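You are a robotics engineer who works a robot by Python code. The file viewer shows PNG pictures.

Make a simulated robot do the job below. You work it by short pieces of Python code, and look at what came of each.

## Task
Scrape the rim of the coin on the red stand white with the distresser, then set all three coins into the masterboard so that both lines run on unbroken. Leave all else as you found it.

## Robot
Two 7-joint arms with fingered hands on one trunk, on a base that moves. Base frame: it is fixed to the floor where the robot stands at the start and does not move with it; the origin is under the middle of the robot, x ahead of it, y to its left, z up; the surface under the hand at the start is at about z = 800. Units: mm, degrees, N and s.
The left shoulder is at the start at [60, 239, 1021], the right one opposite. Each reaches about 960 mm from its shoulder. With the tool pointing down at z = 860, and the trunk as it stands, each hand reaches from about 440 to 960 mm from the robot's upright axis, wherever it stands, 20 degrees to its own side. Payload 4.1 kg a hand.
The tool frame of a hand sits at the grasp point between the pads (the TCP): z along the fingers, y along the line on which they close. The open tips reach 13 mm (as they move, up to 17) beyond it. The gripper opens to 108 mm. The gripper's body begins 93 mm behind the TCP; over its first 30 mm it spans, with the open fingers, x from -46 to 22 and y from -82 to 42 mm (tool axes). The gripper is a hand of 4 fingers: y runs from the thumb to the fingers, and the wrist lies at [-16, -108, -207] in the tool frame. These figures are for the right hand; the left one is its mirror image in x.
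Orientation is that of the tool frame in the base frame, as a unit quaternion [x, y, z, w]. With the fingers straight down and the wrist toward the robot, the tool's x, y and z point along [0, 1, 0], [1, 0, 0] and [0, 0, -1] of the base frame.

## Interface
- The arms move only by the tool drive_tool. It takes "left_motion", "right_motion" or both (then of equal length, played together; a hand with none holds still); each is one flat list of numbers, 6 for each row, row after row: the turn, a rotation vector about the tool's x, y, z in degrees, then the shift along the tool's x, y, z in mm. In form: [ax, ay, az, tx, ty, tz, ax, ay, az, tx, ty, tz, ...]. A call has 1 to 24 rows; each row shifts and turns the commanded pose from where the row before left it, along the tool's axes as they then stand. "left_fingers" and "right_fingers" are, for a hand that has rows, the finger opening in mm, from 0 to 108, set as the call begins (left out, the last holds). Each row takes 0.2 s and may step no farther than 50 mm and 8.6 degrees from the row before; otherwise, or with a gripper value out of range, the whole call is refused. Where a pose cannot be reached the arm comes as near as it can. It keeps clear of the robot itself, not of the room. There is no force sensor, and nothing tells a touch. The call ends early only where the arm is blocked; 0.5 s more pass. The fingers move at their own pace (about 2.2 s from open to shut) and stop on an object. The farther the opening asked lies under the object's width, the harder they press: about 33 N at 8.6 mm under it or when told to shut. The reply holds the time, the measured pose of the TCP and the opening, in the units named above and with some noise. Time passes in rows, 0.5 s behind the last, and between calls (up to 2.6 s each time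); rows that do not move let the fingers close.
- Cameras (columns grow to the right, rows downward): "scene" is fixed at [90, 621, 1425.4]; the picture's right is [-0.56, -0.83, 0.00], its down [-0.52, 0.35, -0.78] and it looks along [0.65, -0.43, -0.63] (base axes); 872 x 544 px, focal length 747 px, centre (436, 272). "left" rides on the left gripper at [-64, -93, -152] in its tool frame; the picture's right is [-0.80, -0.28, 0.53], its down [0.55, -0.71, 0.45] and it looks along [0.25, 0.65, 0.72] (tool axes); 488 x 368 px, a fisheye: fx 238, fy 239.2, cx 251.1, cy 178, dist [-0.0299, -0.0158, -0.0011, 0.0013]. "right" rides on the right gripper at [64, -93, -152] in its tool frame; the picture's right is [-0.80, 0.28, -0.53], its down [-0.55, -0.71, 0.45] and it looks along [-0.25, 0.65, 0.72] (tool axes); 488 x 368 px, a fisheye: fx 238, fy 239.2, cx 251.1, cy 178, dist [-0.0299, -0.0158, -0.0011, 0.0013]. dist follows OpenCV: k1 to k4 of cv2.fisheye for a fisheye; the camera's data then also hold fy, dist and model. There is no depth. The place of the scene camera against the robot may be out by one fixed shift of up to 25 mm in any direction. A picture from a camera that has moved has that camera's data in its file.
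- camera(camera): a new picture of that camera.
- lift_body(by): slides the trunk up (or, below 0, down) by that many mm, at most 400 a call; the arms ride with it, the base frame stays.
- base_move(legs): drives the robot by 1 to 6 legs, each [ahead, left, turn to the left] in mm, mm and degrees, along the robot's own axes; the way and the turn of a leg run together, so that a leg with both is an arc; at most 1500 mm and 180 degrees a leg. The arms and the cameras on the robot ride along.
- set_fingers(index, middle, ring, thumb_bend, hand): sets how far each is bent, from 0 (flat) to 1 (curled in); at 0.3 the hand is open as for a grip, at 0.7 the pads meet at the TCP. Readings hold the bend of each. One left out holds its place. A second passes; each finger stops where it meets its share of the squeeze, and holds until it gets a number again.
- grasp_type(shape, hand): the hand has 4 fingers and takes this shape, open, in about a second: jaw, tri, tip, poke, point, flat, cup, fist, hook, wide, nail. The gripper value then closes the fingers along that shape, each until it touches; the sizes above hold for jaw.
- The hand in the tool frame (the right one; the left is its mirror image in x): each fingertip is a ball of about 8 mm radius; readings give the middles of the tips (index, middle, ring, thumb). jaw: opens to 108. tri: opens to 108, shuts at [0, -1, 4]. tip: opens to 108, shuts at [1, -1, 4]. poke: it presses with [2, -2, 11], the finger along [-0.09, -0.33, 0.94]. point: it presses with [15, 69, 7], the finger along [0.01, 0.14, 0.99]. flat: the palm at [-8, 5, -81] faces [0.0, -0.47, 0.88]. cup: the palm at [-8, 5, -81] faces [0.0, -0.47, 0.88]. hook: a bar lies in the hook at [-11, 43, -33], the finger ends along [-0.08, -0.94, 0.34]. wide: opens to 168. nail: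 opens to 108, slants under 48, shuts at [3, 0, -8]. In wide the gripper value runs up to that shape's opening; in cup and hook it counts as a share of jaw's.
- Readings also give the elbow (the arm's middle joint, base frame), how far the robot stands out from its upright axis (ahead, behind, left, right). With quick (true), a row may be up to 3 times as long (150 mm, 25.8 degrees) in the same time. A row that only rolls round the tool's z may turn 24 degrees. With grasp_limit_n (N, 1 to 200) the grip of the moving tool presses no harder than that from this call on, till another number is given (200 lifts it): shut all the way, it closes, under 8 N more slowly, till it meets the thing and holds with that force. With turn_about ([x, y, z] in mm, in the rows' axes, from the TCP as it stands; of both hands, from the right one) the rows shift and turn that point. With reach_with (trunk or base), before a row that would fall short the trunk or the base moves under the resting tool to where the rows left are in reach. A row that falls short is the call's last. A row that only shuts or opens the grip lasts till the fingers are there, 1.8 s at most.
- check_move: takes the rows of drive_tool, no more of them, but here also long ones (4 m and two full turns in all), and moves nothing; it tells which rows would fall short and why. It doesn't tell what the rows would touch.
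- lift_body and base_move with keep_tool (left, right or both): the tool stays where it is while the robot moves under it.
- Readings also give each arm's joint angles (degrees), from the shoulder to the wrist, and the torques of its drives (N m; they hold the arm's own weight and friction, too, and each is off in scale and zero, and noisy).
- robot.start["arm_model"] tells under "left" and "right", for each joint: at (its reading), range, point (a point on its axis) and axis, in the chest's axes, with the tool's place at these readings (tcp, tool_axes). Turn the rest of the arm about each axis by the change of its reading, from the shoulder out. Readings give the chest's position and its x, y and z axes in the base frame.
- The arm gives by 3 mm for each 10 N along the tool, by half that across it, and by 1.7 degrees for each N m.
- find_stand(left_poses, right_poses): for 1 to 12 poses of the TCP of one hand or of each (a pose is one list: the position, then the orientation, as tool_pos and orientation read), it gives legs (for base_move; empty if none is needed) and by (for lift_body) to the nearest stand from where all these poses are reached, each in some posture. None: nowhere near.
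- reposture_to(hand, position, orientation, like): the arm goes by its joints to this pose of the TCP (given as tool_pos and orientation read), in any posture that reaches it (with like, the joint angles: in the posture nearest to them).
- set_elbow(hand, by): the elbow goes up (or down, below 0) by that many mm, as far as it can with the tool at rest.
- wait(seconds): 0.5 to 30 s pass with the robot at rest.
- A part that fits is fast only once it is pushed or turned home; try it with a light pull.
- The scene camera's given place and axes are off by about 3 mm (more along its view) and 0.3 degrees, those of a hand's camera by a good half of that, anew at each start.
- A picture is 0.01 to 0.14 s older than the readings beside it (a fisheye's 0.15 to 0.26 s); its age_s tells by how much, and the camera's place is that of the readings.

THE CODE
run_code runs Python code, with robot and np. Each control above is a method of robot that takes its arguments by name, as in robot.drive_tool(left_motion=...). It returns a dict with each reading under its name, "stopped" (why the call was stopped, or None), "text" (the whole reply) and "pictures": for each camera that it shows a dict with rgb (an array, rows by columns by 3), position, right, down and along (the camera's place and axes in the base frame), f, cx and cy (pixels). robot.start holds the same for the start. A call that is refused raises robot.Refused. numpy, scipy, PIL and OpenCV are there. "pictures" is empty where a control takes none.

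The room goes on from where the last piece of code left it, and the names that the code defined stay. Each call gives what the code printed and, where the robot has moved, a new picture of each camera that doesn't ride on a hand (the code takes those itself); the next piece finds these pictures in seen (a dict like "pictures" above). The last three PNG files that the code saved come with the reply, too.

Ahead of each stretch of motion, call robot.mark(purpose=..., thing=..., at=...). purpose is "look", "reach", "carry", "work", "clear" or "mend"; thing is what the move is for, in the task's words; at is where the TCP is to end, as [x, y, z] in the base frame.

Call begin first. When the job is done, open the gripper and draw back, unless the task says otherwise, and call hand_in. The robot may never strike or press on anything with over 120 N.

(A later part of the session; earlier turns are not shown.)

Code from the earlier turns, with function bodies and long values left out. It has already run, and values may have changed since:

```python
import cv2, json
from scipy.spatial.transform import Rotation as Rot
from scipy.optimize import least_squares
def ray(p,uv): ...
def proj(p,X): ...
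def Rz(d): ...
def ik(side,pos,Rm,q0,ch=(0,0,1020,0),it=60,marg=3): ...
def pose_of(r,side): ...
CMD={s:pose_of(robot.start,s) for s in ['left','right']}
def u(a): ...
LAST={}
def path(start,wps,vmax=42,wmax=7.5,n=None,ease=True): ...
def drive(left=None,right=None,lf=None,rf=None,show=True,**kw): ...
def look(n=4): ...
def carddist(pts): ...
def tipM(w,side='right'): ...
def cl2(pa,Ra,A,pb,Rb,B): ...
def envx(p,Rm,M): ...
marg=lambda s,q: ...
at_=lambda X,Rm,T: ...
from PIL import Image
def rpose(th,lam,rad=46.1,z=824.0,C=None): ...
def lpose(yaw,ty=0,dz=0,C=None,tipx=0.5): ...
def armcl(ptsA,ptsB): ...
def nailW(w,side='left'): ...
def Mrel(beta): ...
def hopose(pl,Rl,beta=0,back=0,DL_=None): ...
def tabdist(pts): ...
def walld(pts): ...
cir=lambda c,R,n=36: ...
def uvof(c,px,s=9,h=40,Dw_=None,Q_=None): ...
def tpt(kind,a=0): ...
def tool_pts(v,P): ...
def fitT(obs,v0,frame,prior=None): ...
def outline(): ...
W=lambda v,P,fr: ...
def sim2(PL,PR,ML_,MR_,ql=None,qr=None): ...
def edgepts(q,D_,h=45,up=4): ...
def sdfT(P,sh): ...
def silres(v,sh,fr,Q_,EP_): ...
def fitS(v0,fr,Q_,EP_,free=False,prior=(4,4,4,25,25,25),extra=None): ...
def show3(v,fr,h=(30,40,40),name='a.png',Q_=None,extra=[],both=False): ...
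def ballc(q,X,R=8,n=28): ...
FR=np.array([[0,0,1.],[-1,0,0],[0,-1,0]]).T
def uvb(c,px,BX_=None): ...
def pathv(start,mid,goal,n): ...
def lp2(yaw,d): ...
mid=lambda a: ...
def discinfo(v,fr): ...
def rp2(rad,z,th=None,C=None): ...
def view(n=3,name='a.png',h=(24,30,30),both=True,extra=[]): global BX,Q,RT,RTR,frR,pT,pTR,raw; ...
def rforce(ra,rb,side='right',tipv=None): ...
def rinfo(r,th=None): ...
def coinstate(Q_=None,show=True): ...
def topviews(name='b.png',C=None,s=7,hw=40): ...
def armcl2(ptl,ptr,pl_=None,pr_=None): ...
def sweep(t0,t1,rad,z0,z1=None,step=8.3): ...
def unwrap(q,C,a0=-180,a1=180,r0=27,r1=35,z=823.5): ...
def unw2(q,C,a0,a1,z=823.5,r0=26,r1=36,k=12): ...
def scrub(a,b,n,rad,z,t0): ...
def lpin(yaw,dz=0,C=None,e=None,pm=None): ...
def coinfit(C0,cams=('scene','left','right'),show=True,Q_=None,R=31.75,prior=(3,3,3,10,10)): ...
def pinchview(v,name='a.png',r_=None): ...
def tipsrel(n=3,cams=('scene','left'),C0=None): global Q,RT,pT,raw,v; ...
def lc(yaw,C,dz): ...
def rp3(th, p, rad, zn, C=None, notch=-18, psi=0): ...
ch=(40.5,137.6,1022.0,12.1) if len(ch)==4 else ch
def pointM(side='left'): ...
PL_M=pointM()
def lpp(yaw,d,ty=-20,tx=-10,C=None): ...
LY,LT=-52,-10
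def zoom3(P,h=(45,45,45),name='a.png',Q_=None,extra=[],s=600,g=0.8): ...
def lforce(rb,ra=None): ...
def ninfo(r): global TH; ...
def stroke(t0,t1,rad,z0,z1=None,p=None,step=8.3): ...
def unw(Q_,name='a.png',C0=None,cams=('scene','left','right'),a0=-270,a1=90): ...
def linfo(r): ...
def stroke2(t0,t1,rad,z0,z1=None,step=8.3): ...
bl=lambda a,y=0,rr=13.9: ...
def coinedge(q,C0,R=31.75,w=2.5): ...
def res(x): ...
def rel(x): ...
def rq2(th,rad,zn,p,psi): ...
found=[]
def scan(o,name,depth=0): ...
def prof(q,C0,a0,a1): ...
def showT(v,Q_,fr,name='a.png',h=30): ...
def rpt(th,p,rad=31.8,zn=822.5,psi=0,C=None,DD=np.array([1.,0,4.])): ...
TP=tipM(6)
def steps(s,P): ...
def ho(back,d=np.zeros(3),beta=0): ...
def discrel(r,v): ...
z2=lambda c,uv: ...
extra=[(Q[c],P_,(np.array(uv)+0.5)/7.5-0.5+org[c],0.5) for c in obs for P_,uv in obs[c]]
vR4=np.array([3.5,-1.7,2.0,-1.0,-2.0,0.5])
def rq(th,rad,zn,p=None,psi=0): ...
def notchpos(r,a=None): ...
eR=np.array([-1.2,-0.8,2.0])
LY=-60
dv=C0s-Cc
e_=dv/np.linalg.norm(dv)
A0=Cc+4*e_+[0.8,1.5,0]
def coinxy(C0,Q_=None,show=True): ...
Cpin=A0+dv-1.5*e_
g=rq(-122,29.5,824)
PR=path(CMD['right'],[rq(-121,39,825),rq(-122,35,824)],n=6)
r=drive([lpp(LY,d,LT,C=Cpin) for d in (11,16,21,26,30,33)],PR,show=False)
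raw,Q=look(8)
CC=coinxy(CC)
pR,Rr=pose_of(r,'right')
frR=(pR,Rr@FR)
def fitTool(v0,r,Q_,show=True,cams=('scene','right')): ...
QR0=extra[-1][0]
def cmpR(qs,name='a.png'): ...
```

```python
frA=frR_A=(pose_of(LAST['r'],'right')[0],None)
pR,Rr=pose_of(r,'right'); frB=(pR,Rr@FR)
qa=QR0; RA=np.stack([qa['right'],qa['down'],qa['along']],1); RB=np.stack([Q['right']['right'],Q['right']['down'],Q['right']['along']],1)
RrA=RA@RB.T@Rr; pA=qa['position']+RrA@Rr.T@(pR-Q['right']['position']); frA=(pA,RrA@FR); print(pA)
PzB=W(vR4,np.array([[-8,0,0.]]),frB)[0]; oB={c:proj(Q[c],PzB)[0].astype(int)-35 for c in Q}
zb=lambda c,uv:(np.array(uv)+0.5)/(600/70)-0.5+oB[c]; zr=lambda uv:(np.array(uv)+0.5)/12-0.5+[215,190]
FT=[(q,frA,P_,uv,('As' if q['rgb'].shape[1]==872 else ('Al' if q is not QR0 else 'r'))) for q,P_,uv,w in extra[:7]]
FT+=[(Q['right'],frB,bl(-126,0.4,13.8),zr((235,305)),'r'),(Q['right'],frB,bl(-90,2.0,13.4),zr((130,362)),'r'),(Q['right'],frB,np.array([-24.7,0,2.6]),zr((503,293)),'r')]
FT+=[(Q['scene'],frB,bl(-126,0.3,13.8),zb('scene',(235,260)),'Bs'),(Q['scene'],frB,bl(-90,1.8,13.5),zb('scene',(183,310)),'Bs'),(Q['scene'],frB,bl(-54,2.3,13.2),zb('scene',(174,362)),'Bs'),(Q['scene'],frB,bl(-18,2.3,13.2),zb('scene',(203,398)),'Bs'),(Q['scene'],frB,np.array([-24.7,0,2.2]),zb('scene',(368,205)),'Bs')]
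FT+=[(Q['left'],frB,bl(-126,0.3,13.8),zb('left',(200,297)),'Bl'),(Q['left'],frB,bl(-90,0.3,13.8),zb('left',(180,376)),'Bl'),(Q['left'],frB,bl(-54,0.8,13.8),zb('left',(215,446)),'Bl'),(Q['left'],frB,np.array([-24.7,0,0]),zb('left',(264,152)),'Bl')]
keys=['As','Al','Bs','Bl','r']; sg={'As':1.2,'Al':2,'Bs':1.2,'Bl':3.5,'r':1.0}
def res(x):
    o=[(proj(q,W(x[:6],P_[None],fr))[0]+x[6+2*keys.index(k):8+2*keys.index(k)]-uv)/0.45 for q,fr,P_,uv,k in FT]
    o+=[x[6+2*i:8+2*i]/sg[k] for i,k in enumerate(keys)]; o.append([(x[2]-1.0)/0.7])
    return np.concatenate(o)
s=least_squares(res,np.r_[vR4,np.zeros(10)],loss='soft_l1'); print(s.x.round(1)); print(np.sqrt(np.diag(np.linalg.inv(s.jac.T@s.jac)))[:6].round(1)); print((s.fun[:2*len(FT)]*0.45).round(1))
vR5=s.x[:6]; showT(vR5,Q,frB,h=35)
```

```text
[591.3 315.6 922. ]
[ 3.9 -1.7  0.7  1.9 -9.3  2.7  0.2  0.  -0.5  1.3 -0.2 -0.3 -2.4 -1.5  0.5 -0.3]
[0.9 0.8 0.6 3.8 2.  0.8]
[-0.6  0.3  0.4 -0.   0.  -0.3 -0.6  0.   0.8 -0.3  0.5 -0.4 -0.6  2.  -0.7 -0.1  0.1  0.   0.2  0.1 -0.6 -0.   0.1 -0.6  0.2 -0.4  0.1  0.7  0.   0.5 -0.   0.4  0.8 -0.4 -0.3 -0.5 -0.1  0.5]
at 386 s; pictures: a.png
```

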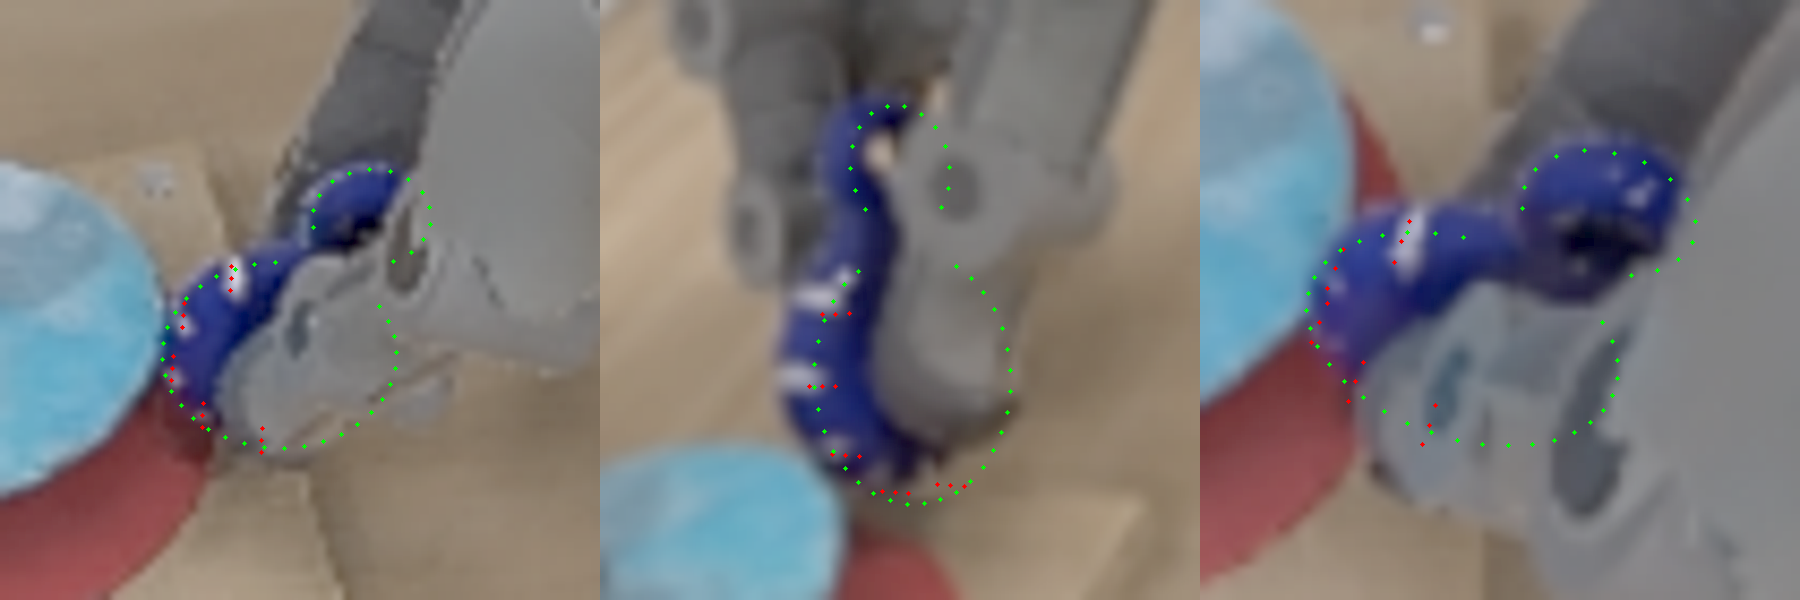

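```python
Rd=FR@Rot.from_rotvec(np.radians(vR5[3:])).as_matrix(); Dd=FR@vR5[:3]; PP=56
CC=np.array([656.4,398.7,822.5]); ninfo(r)
def stroke(t0,t1,rad,z0,z1=None,p=None,step=8.3,rad1=None):
    n=int(np.ceil(abs(t1-t0)/step)); z1=z0 if z1 is None else z1; rad1=rad if rad1 is None else rad1
    return [rq(t0+(t1-t0)*i/n,rad+(rad1-rad)*i/n,z0+(z1-z0)*i/n,p) for i in range(1,n+1)]
P=path(CMD['right'],[rq(-138,30.5,824.3)],n=3,ease=False)+[rq(-140,29,824.3)]
print(steps('right',P)); r=drive(None,P,show=False); ninfo(r)
z=824.3; t=-140
for k in range(4):
    t2=-108 if t==-140 else -140
    r=drive(None,stroke(t,t2,28.8,z,z-0.75),show=False); t=t2; z-=0.75; print(round(z,1),end=' '); ninfo(r)
linfo(r)
raw,Q=look(10); print(coinxy(CC))
zoom3(CC+20*u(-125),(35,35,35)); cmpR([QR0,Q['right']],'b.png')
```

```text
notch r 32.9 th -136.6 z 823.0 err [ 2.4 -2.   1.9] F [0. 0. 0.] tips [[2.4, 7.6, 3.6], [-8.5, -1.8, -62.6], [1.2, -9.3, 2.4]] w 1.6
(np.float64(6.5), np.float64(2.9))
notch r 30.9 th -137.7 z 825.5 err [3.4 0.9 3.2] F [ 4.3  2.6 -3.1] tips [[2.4, 7.6, 3.6], [-8.5, -1.8, -62.6], [1.2, -9.3, 2.4]] w 1.7
823.5 notch r 30.0 th -110.1 z 825.7 err [ 2.4 -1.9  4.1] F [ 7.8  0.7 -2.7] tips [[2.4, 7.6, 3.6], [-8.5, -1.8, -62.6], [1.2, -9.3, 2.4]] w 1.7
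822.8 notch r 29.6 th -141.6 z 821.9 err [ 2.3 -0.9  1.1] F [ 1.4  2.4 -1.4] tips [[2.4, 7.6, 3.6], [-8.5, -1.8, -62.6], [1.2, -9.3, 2.4]] w 1.6
822.0 notch r 27.7 th -106.9 z 823.0 err [ 0.1 -0.3  2.9] F [ 0.7 -0.7  1.6] tips [[2.4, 7.6, 3.6], [-8.5, -1.8, -62.6], [1.2, -9.3, 2.4]] w 1.6
821.3 notch r 29.5 th -140.5 z 823.0 err [ 2.2 -0.4  3.7] F [ 1.2  0.4 -2.3] tips [[2.4, 7.6, 3.6], [-8.5, -1.8, -62.6], [1.2, -9.3, 2.4]] w 1.7
   ball [660.7 396.8 826.8] F [ -0.2   1.2 -31.4] bend 0.24 tcp [636.4 465.  802.5]
scene [657.1 399.8] {'navy': [-74.1, -64.3, -43.4, 66.9, 90.0, 122.9], 'orange': [33.3, 149.7]}
left [658.3 399.5] {'navy': [-38.3, 62.7, 97.4, 123.5], 'orange': [33.0, 150.1]}
right [658.1 400.6] {'navy': [-39.2, 20.0, 121.6], 'orange': [33.4, 148.9]}
[658.1 399.8 822.5]
at 393 s; pictures: scene, a.png, b.png
```

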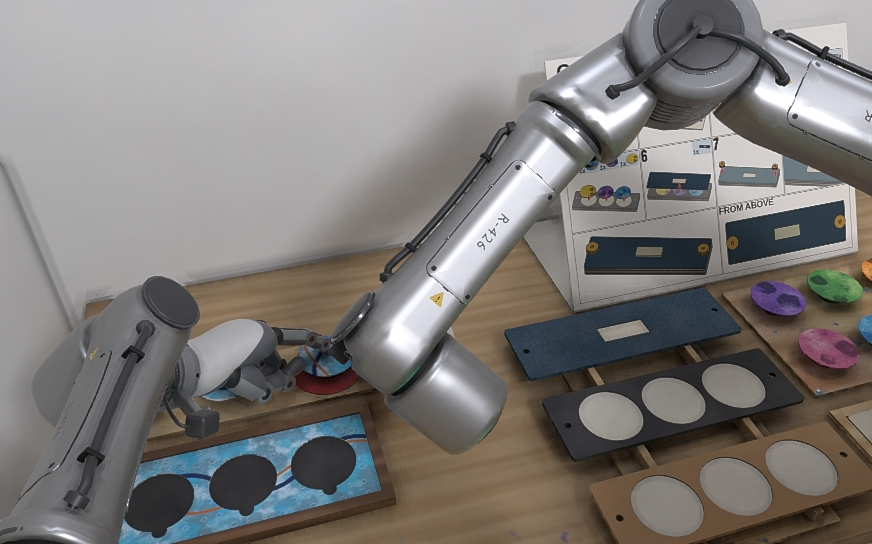

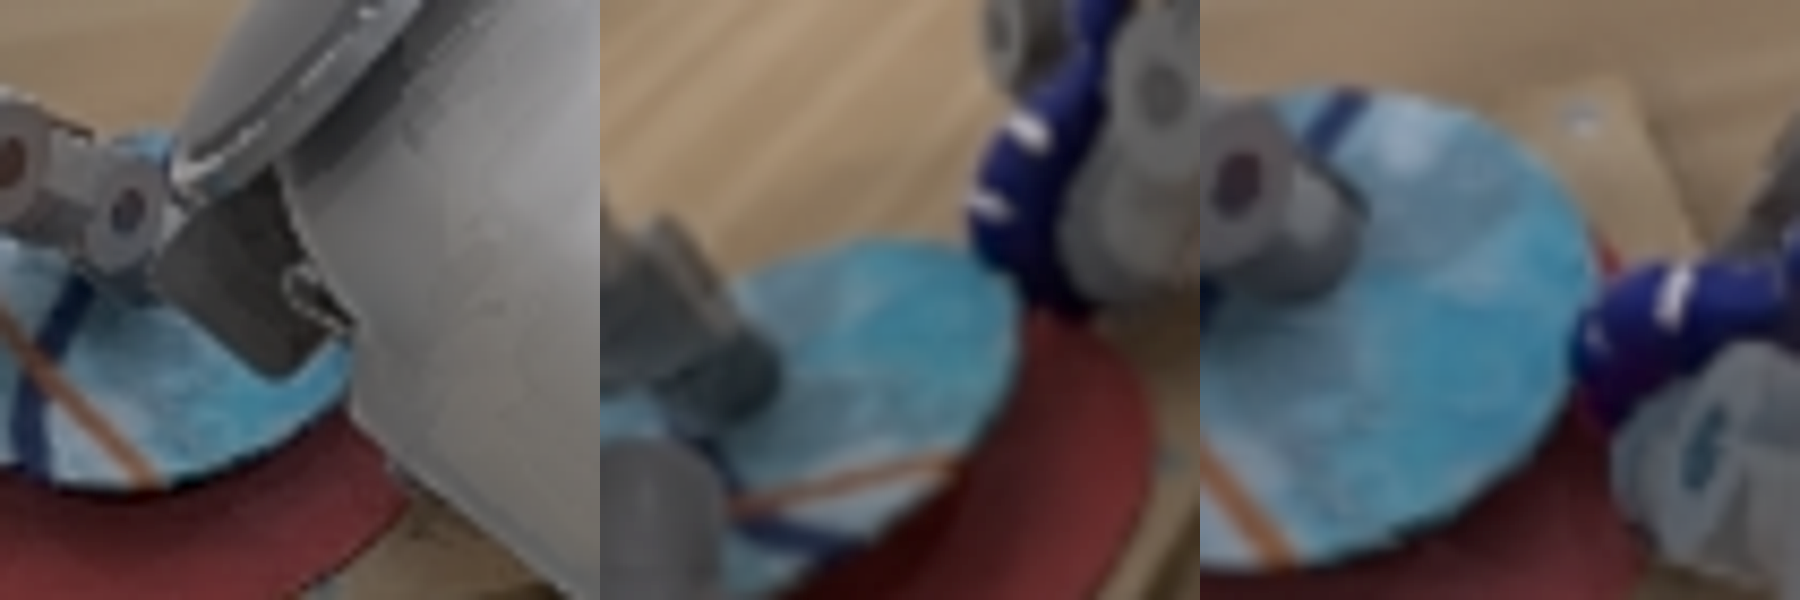

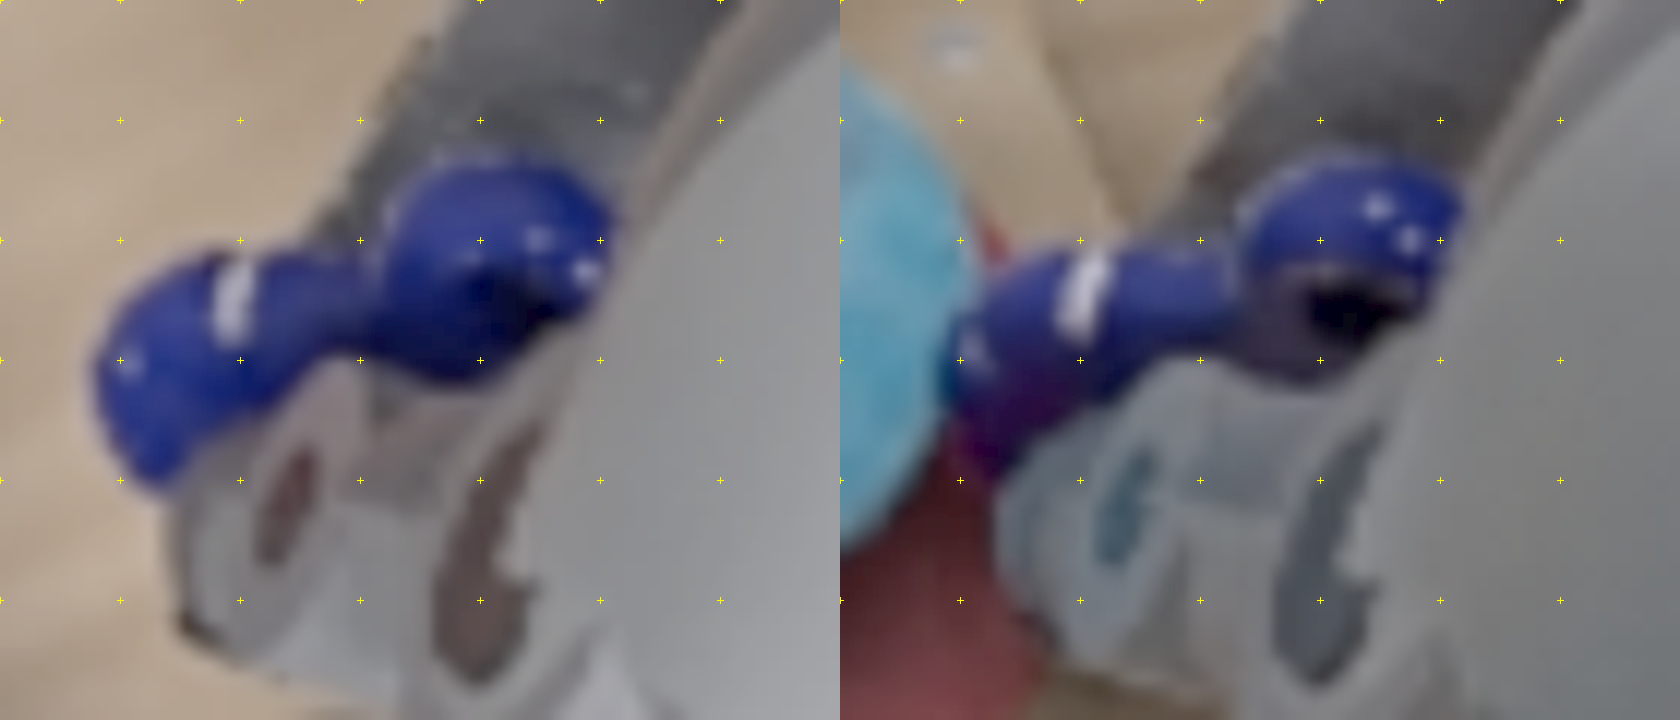

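```python
CC=np.array([657.5,399.9,822.5]); CpinF=Cpin+5*u(-122)
PLx=[lpp(LY,33+2*k,LT,C=Cpin+(CpinF-Cpin)*k) for k in (0.25,0.5,0.75,1)]
r=drive(PLx,stroke(-140,-107,28.5,822,824,rad1=23),show=False); ninfo(r); linfo(r)
r=drive(None,stroke(-107,-140,22.5,824,823.7)+stroke(-140,-107,22.5,823.7,823.4),show=False); ninfo(r); linfo(r)
raw,Q=look(10); print(coinxy(CC))
zoom3(CC+20*u(-125),(35,35,35)); cmpR([QR0,Q['right']],'b.png')
```

```text
notch r 25.9 th -117.7 z 823.5 err [ 4.6 -4.9  1.6] F [13.2  5.   2.7] tips [[1.6, 5.0, 4.4], [-8.5, -1.8, -62.6], [0.6, -10.7, 3.5]] w 2.6
   ball [664.2 397.1 827.1] F [ -2.6  -4.8 -34. ] bend 0.23 tcp [635.4 462.2 802.7]
notch r 25.7 th -117.8 z 821.7 err [ 4.8 -4.7  0.4] F [11.5  7.5  2. ] tips [[3.0, 3.6, 3.0], [-8.5, -1.8, -62.6], [0.5, -13.4, 3.8]] w 2.2
   ball [665.6 397.4 827.9] F [ -9.4  -5.2 -34.7] bend 0.24 tcp [638.5 462.8 803.7]
scene [660.6 401.5] {'navy': [-35.6, 6.3, 21.8, 62.2, 99.0, 125.8], 'orange': [36.1, 153.2]}
left [662.8 402. ] {'navy': [-34.8, 66.1, 126.2], 'orange': [36.5, 153.2]}
right [660.3 403. ] {'navy': [-34.9, 46.4, 126.5], 'orange': [153.6]}
[660.6 402.  822.5]
at 396 s; pictures: scene, a.png, b.png
```

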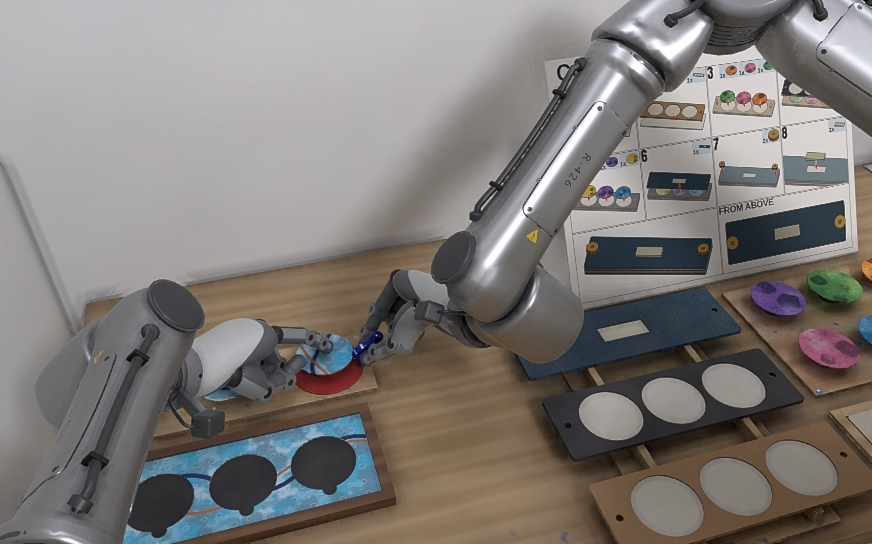

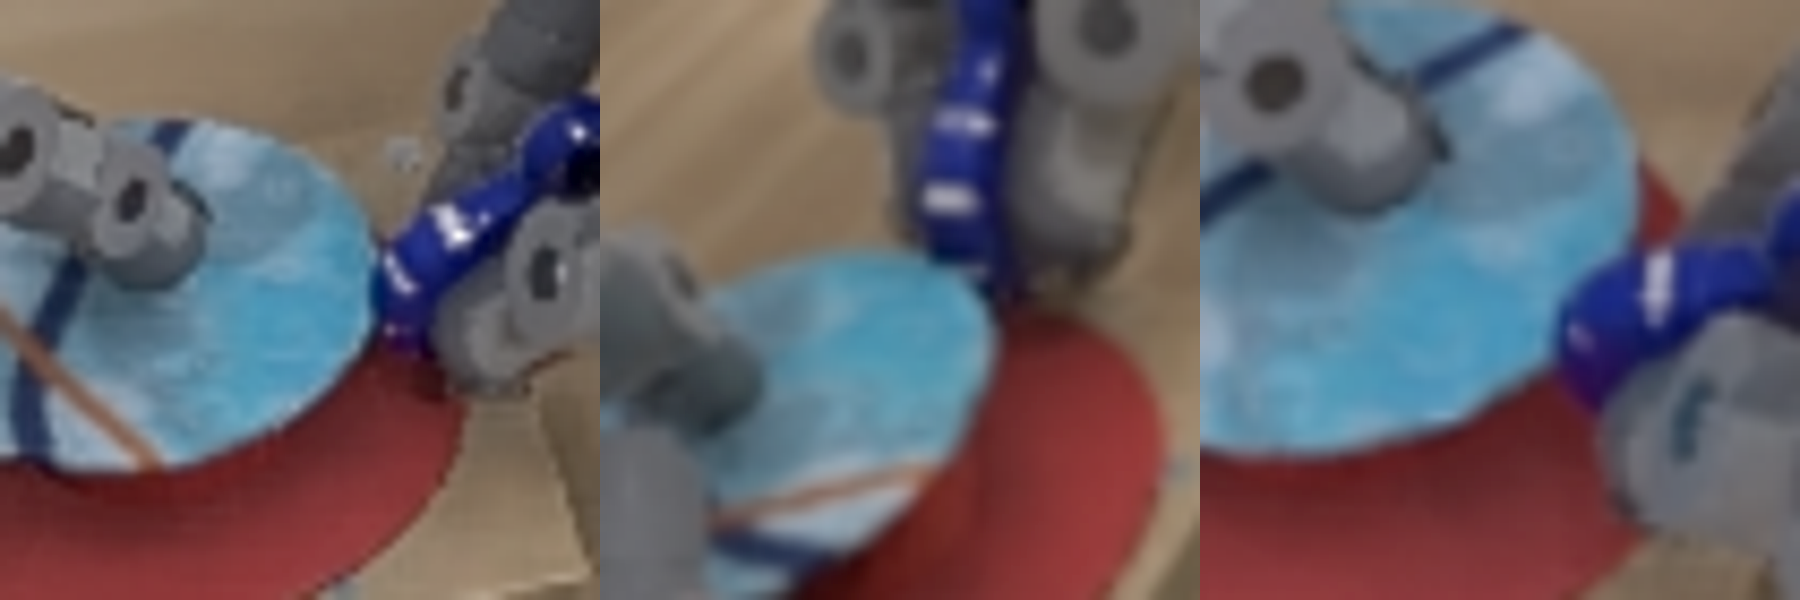

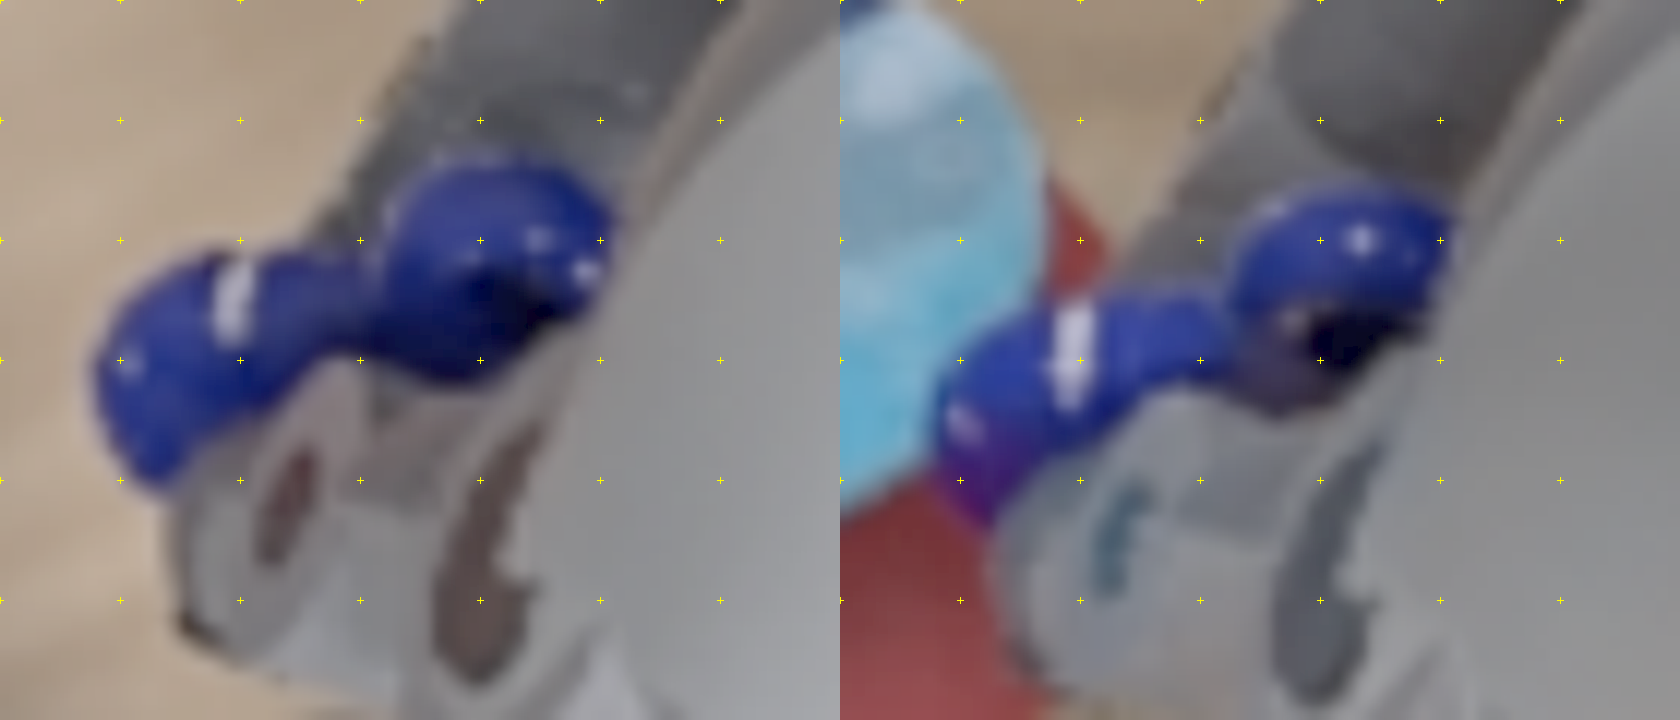

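```python
def both(t0,t1,rad,z0,z1=None,lean=6,tl=3,d=35,step=8.3,lead=3.5):
    n=int(np.ceil(abs(t1-t0)/step)); z1=z0 if z1 is None else z1; s=np.sign(t1-t0); L=[];R_=[]
    for i in range(1,n+1):
        t=t0+(t1-t0)*i/n; k=min(1,i/2)*2-1
        p,Rm=rq(t,rad,z0+(z1-z0)*i/n); R_.append((p+lead*k*s*u(t+90),Rm))
        L.append(lpp(LY,d,LT,C=Cpin+lean*u(t)-tl*k*s*u(t+90)))
    return L,R_
CC=np.array([657.5,399.9,822.5])
L1,R1=both(-107,-162,23.5,823.4); L2,R2=both(-162,-78,23.5,823.4,823.0)
print(steps('left',L1+L2),steps('right',R1+R2))
ql,qr=sim2([L1[-1],L2[3],L2[7],L2[-1]],[R1[-1],R2[3],R2[7],R2[-1]],PL_M,TP)
r=drive(L1,R1,show=False); ninfo(r); linfo(r)
r=drive(L2,R2,show=False); ninfo(r); linfo(r)
raw,Q=look(12); print(coinxy(CC))
zoom3(CC+15*u(-125),(40,40,40)); cmpR([QR0,Q['right']],'b.png')
```

```text
(np.float64(0.0), np.float64(2.2)) (np.float64(7.9), np.float64(9.3))
0 e 0 0 m 33 13 hh 17.8 index thumb env -11.9 table -0.6 coinR card 297 tab 146 wall 104 arms 166
1 e 0 0 m 33 32 hh 22.9 index thumb env -11.9 table -2.1 coinR card 274 tab 146 wall 103 arms 284
2 e 0 0 m 33 30 hh 24.6 index thumb env -11.9 table -1.8 coinR card 218 tab 146 wall 104 arms 366
3 e 0 0 m 33 13 hh 25.1 index thumb env -11.9 table -1.3 coinR card 146 tab 146 wall 105 arms 404
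notch r 24.9 th -173.1 z 823.4 err [ 2.4 -0.5  2.1] F [ 4.9  0.4 -1.6] tips [[1.4, 5.7, 3.8], [-8.5, -1.8, -62.6], [1.4, -10.3, 2.2]] w 2.2
   ball [662.7 398.1 828.3] F [-11.1  -5.1 -33.4] bend 0.24 tcp [636.2 463.7 803.4]
notch r 25.8 th -78.0 z 822.7 err [ 2.8 -4.7  1.8] F [12.1 11.   1.8] tips [[3.4, 2.1, 2.5], [-8.5, -1.8, -62.6], [0.2, -13.9, 3.3]] w 2.1
   ball [663.3 398.3 826.5] F [ -9.7  -8.7 -35.3] bend 0.26 tcp [639.2 461.4 803.7]
scene [660.4 402. ] {'navy': [-41.2, 15.3, 55.8, 120.7], 'orange': [31.1, 147.9]}
left [660.7 401.1] {'navy': [-39.3, 76.3, 119.0], 'orange': [32.2, 146.1]}
right [659.7 403.3] {'navy': [-39.1, 119.6], 'orange': [146.8]}
[660.4 402.  822.5]
at 401 s; pictures: scene, a.png, b.png
```

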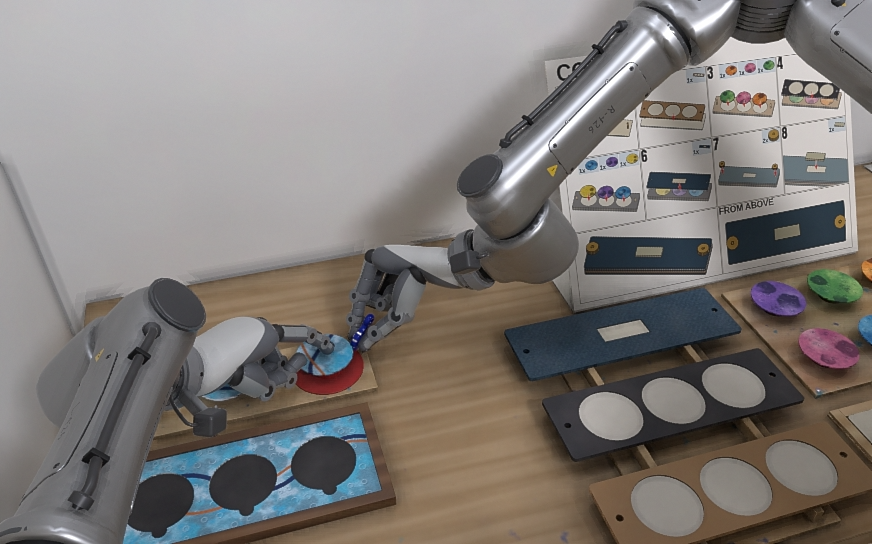

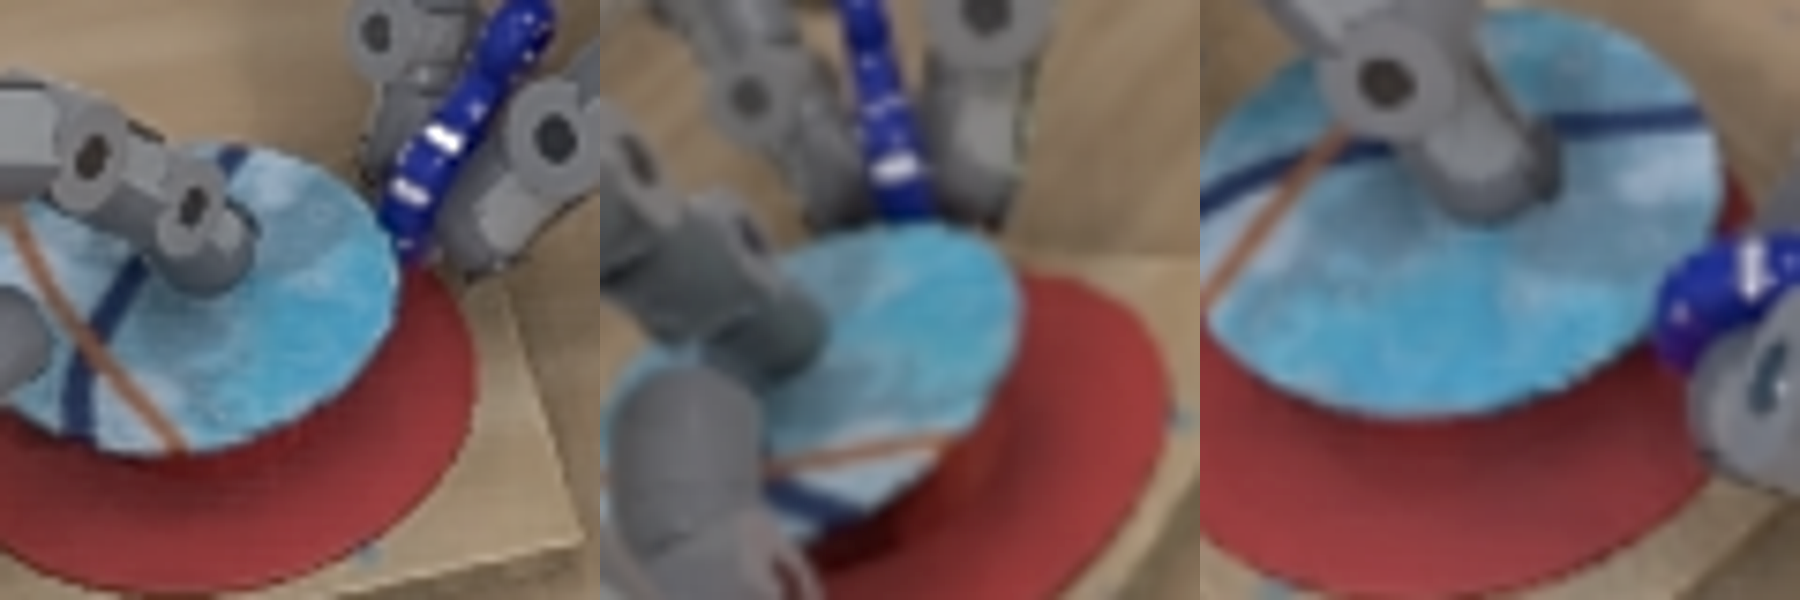

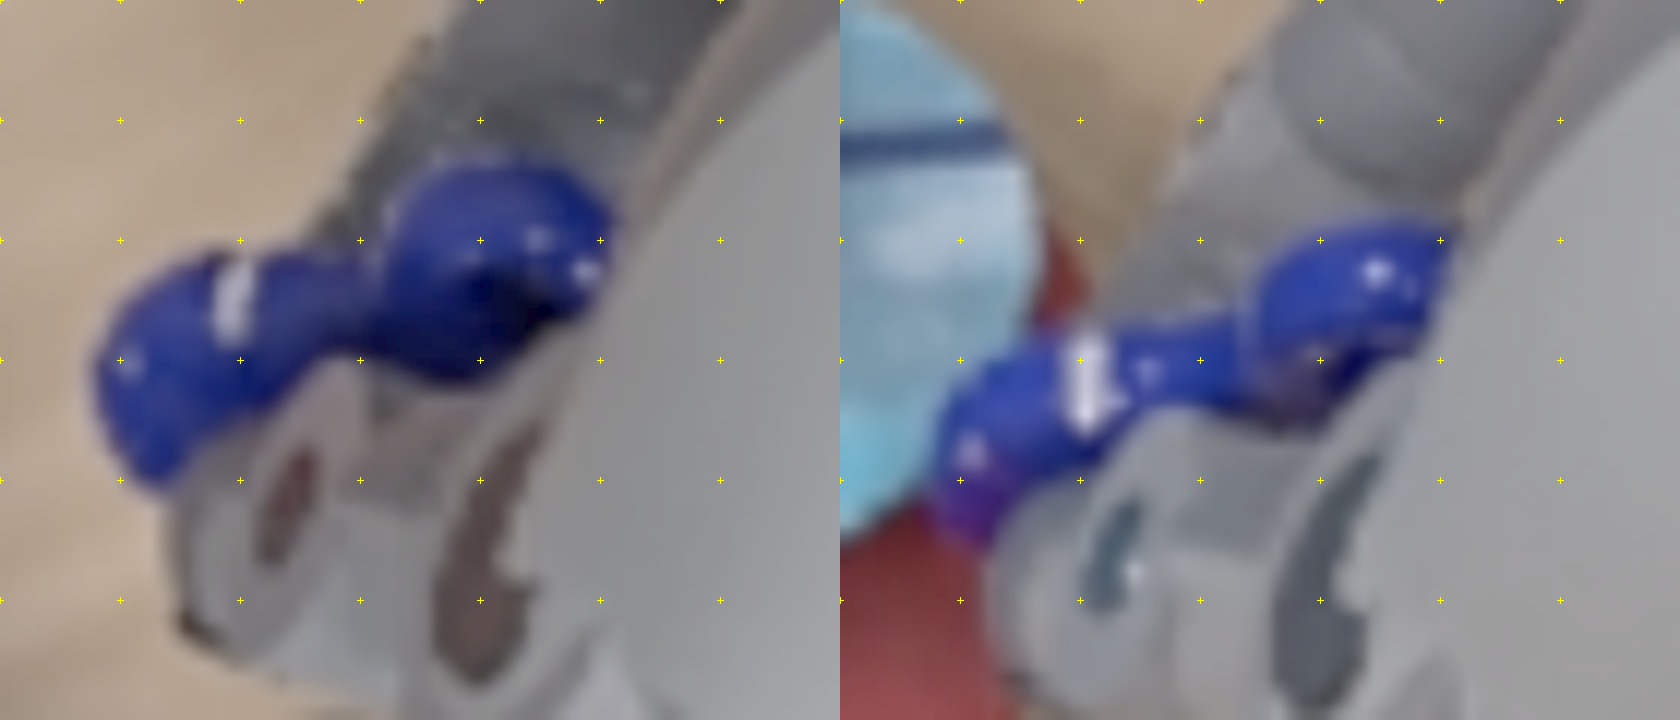

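```python
r=LAST['r']; pl,Rl=pose_of(r,'left'); nI=[i for i,k in enumerate(PL_M[0]) if k!='index']
print('left actual clearance',envx(pl,Rl,([PL_M[0][i] for i in nI],PL_M[1][nI])))
ims=[]
for n in ('S1','SB','S2','Sx','qS','OB[1][0]','OB2[1][0]','ext[0][0]','ext[2][0]','Q0s.scene','Q2.scene','Qx.scene'):
    o=[o for m,o in found if m==n][0]
    a=np.array(Image.fromarray(np.asarray(o['rgb']).astype(np.uint8)).crop((255,300,405,420)).resize((450,360),Image.BICUBIC)).copy(); cv2.putText(a,n,(5,20),0,0.7,(255,255,0),2); ims.append(a)
Image.fromarray(np.vstack([np.hstack(ims[i:i+4]) for i in (0,4,8)])).save('a.png')
pR,Rr=pose_of(r,'right'); frB=(pR,Rr@FR); Pz=W(vR5,np.array([[0,-6,0.]]),frB)[0]
zoom3(Pz,(20,20,20),name='b.png',g=0.6)
```

```text
left actual clearance (np.float64(5.5), 'coinM', 'curl')
at 401 s; pictures: a.png, b.png
```

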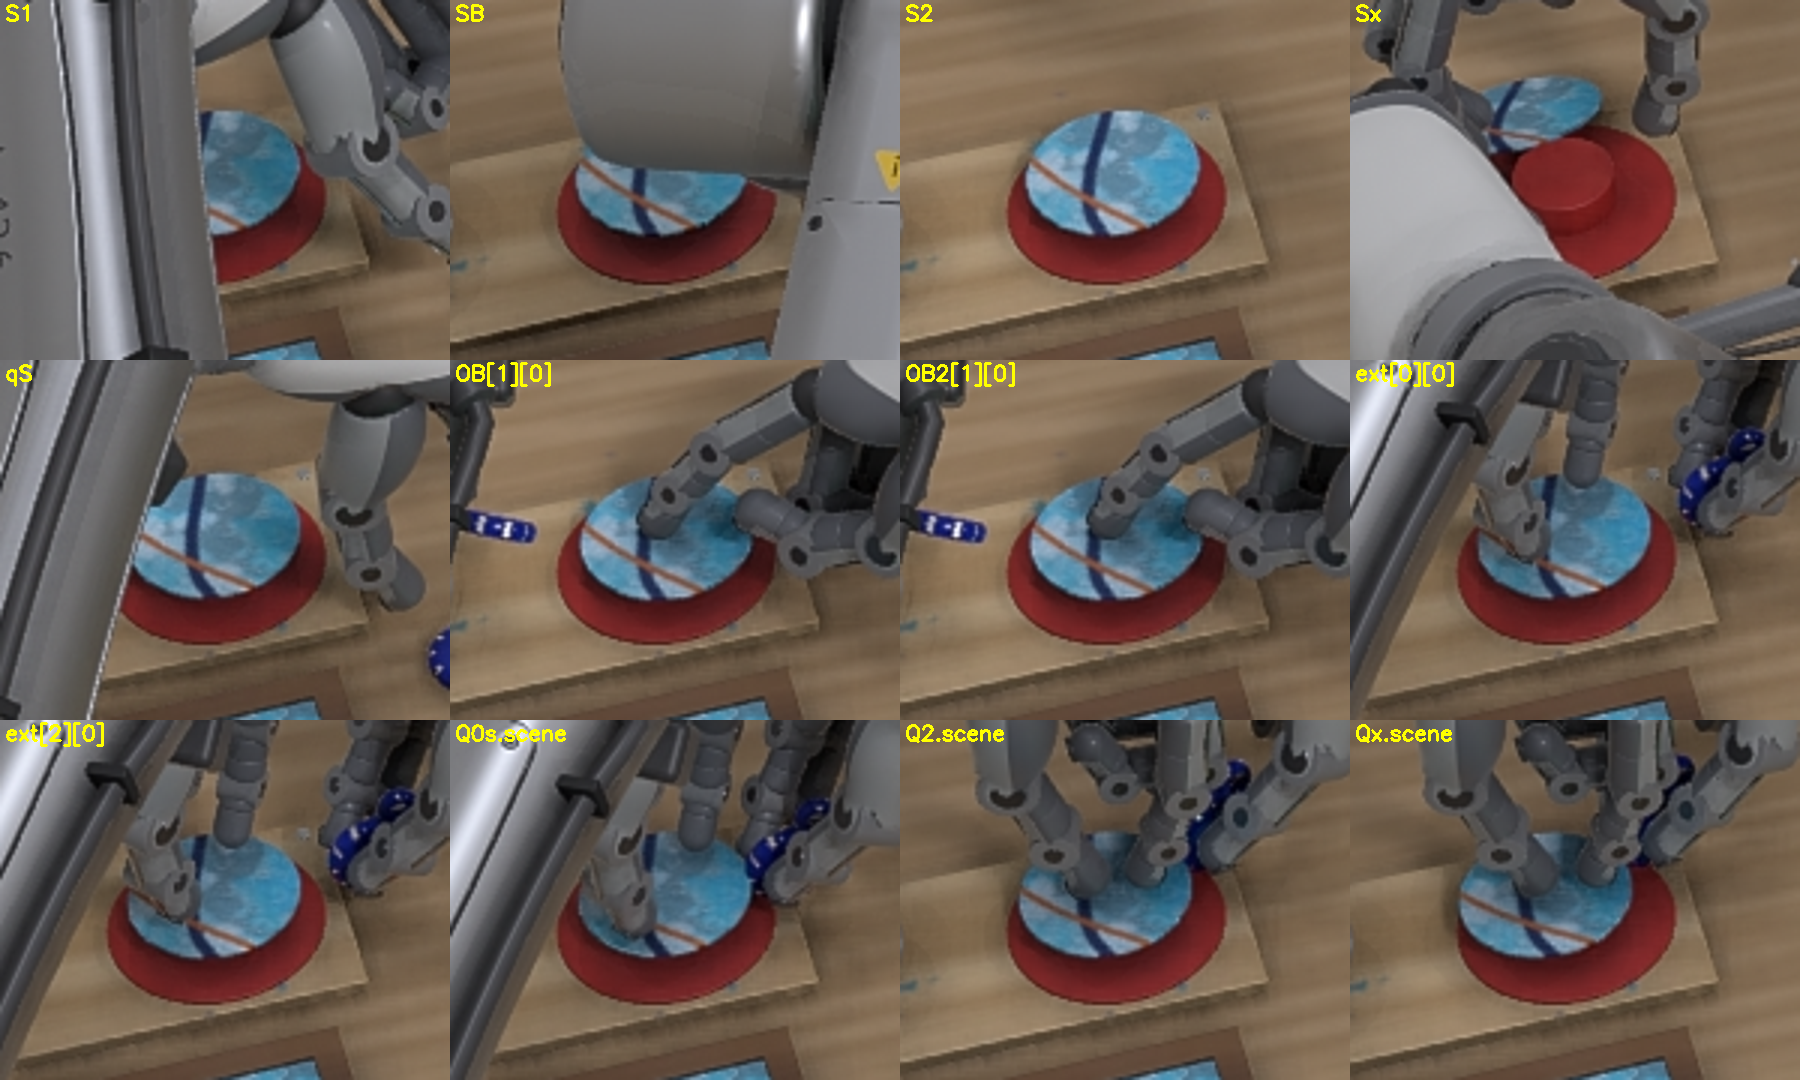

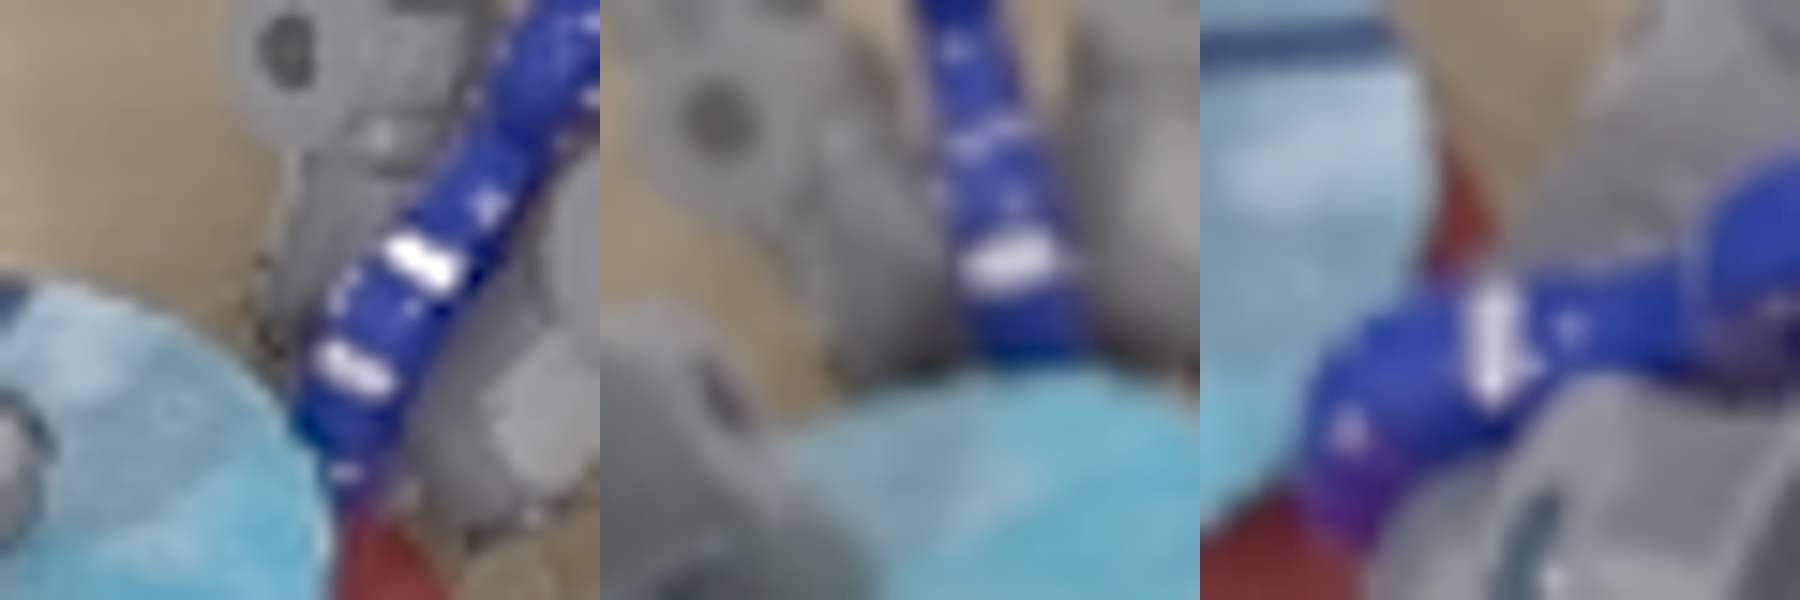

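```python
def seat(obs,org,scale,v0,fr,Q_,C0,notch=-54):
    CE={c:coinedge(Q_[c],coinfit([C0[0],C0[1],823.5],(c,),show=False,Q_=Q_,prior=(3,3,0.01,0.01,0.01))[:3]) for c in Q_}
    def res(x):
        v=x[:6]; C=x[6:9]; o=[]
        for i,c in enumerate(('scene','left','right')):
            sh=x[9+2*i:11+2*i]
            for P_,uv in obs[c]: o.append((proj(Q_[c],W(v,P_[None],fr))[0]+sh-((np.array(uv)+0.5)/scale-0.5+org[c]))/0.4)
            d=ray(Q_[c],CE[c]-sh); t=(C[2]-Q_[c]['position'][2])/d[:,2]; X=Q_[c]['position']+t[:,None]*d
            o.append((np.linalg.norm(X-C,axis=1)-x[15+i])/0.8); o.append(sh/2.0)
        o+=[(v-v0)/[2,2,4,8,8,5],(x[15:18]-31.9)/0.3,(C-[C0[0],C0[1],823.5])/3]
        return np.concatenate(o)
    s=least_squares(res,np.r_[v0,C0[0],C0[1],823.5,np.zeros(6),[31.9]*3],loss='soft_l1'); x=s.x; print(x.round(1))
    cov=np.linalg.inv(s.jac.T@s.jac)
    def rel(x):
        n=W(x[:6],bl(notch,0,15)[None],fr)[0]-x[6:9]; Dc=W(x[:6],np.zeros((1,3)),fr)[0]-x[6:9]; ax=W(x[:6],np.array([[0,0,1.]]),fr)[0]-x[6:9]-Dc
        return np.array([np.hypot(*n[:2]),n[2],np.hypot(*Dc[:2]),Dc[2],np.degrees(np.arcsin(ax[2])),np.degrees(np.arcsin(ax[:2]@n[:2]/np.hypot(*n[:2])))])
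    J=np.stack([(rel(x+1e-3*np.eye(len(x))[i])-rel(x))/1e-3 for i in range(len(x))],1)
    print('mouth r,z(top); disc r,z; roll,yaw',rel(x).round(1),np.sqrt(np.diag(J@cov@J.T)).round(1)); return x
org={c:proj(Q[c],Pz)[0].astype(int)-20 for c in Q}
obs={'scene':[(bl(-126),(422,262)),(bl(-90),(356,369)),(bl(-54,2.2,13.6),(345,472))],'left':[(bl(-126),(385,137)),(bl(-90),(410,262))],'right':[(bl(-126,0.2),(295,345)),(bl(-90,2.0,13.5),(150,428))]}
x=seat(obs,org,15,vR5+[0,0,4,0,0,-3],frB,Q,[660.4,402])
```

```text
[  3.8  -0.5   9.8  -7.9  -8.5  -4.1 658.9 402.9 822.9   0.   -1.5  -1.7  -1.1   0.1  -1.5  31.8  31.9  32. ]
mouth r,z(top); disc r,z; roll,yaw [32.1 -0.6 45.4 -1.5 -6.2 32.2] [0.6 0.7 1.2 0.8 6.6 6.3]
at 401 s; pictures: none, as the robot has not moved
```

```python
vR6=np.array([3.8,-1.2,0.8,0,-9,-2.5]); Rd=FR@Rot.from_rotvec(np.radians(vR6[3:])).as_matrix(); Dd=FR@vR6[:3]
def rflat(th,rad,zn,slope=21,psi=0,C=None):
    C=CC if C is None else C; n=-u(th+psi); Z=np.array([0,0,1.]); pr=np.radians(slope)
    xd=np.cos(pr)*n-np.sin(pr)*Z; zd=np.sin(pr)*n+np.cos(pr)*Z; Rw=np.stack([xd,np.cross(zd,xd),zd],1)
    D=np.array([C[0],C[1],zn])+(rad+14.4)*u(th)+[0,0,15*np.sin(pr)-1.6*np.cos(pr)]; Rm=Rw@Rd.T
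    return D-Rm@Dd-eR,Rm
TP2=tipM(2)
qr0=np.array(LAST['r']['right_joint angles']); CC=np.array([657.5,399.9,822.5])
ps0=lpp(LY,20,LT,C=Cpin); _,_,ptl=ik('left',*ps0,np.array(LAST['r']['left_joint angles']),ch)
q=qr0.copy()
for p_ in path(rq(-107,60,860),[rflat(-107,50,850),rflat(-107,31,822.5)]): q,e,pts=ik('right',*p_,q,ch)
qs=q.copy()
for rng_ in (range(-107,-50,12),range(-119,-190,-12)):
    q=qs.copy()
    for th in rng_:
        ps=rflat(th,31.5,822.5); q,e,pts=ik('right',*ps,q,ch)
        print(th,'e',round(e),'m',marg('right',q),q.round(),'env',envx(ps[0]+eR,ps[1],TP2),'card',carddist(pts),'tab',tabdist(pts),'hh',cl2(*ps0,PL_M,*ps,TP2)[0],round(armcl(ptl,pts)))
```

```text
-107 e 0 m 56 [ 94.  37. -91.  85. -78.  52.   1.] env (np.float64(5.0), 'plank', 'index') card 84 tab 191 hh 31.6 381
-95 e 0 m 59 [ 91.  38. -88.  80. -72.  56. -20.] env (np.float64(4.8), 'plank', 'index') card 62 tab 191 hh 31.9 391
-83 e 0 m 53 [ 88.  36. -85.  72. -67.  62. -39.] env (np.float64(4.7), 'plank', 'index') card 46 tab 191 hh 32.1 397
-71 e 0 m 46 [ 87.  32. -83.  63. -63.  69. -58.] env (np.float64(2.8), 'plank', 'index') card 35 tab 192 hh 32.3 398
-59 e 0 m 38 [ 87.  27. -83.  50. -61.  77. -76.] env (np.float64(4.4), 'plank', 'index') card 29 tab 192 hh 32.4 395
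-119 e 0 m 52 [ 99.  35. -95.  89. -83.  50.  22.] env (np.float64(4.8), 'plank', 'index') card 111 tab 191 hh 31.4 367
-131 e 0 m 50 [103.  32. -97.  90. -88.  51.  42.] env (np.float64(4.7), 'plank', 'index') card 140 tab 202 hh 31.0 350
-143 e 0 m 48 [106.  27. -99.  89. -90.  53.  60.] env (np.float64(2.9), 'plank', 'index') card 168 tab 215 hh 30.2 328
-155 e 0 m 45 [ 109.   22. -100.   86.  -91.   57.   74.] env (np.float64(1.2), 'plank', 'index') card 194 tab 223 hh 29.2 301
-167 e 0 m 40 [ 111.   17. -100.   81.  -89.   62.   85.] env (np.float64(-1.3), 'frame', 'curl') card 217 tab 223 hh 27.6 270
-179 e 0 m 35 [ 112.   12. -101.   74.  -86.   66.   94.] env (np.float64(-6.8), 'frame', 'index') card 236 tab 223 hh 25.7 235
at 401 s; pictures: none, as the robot has not moved
```

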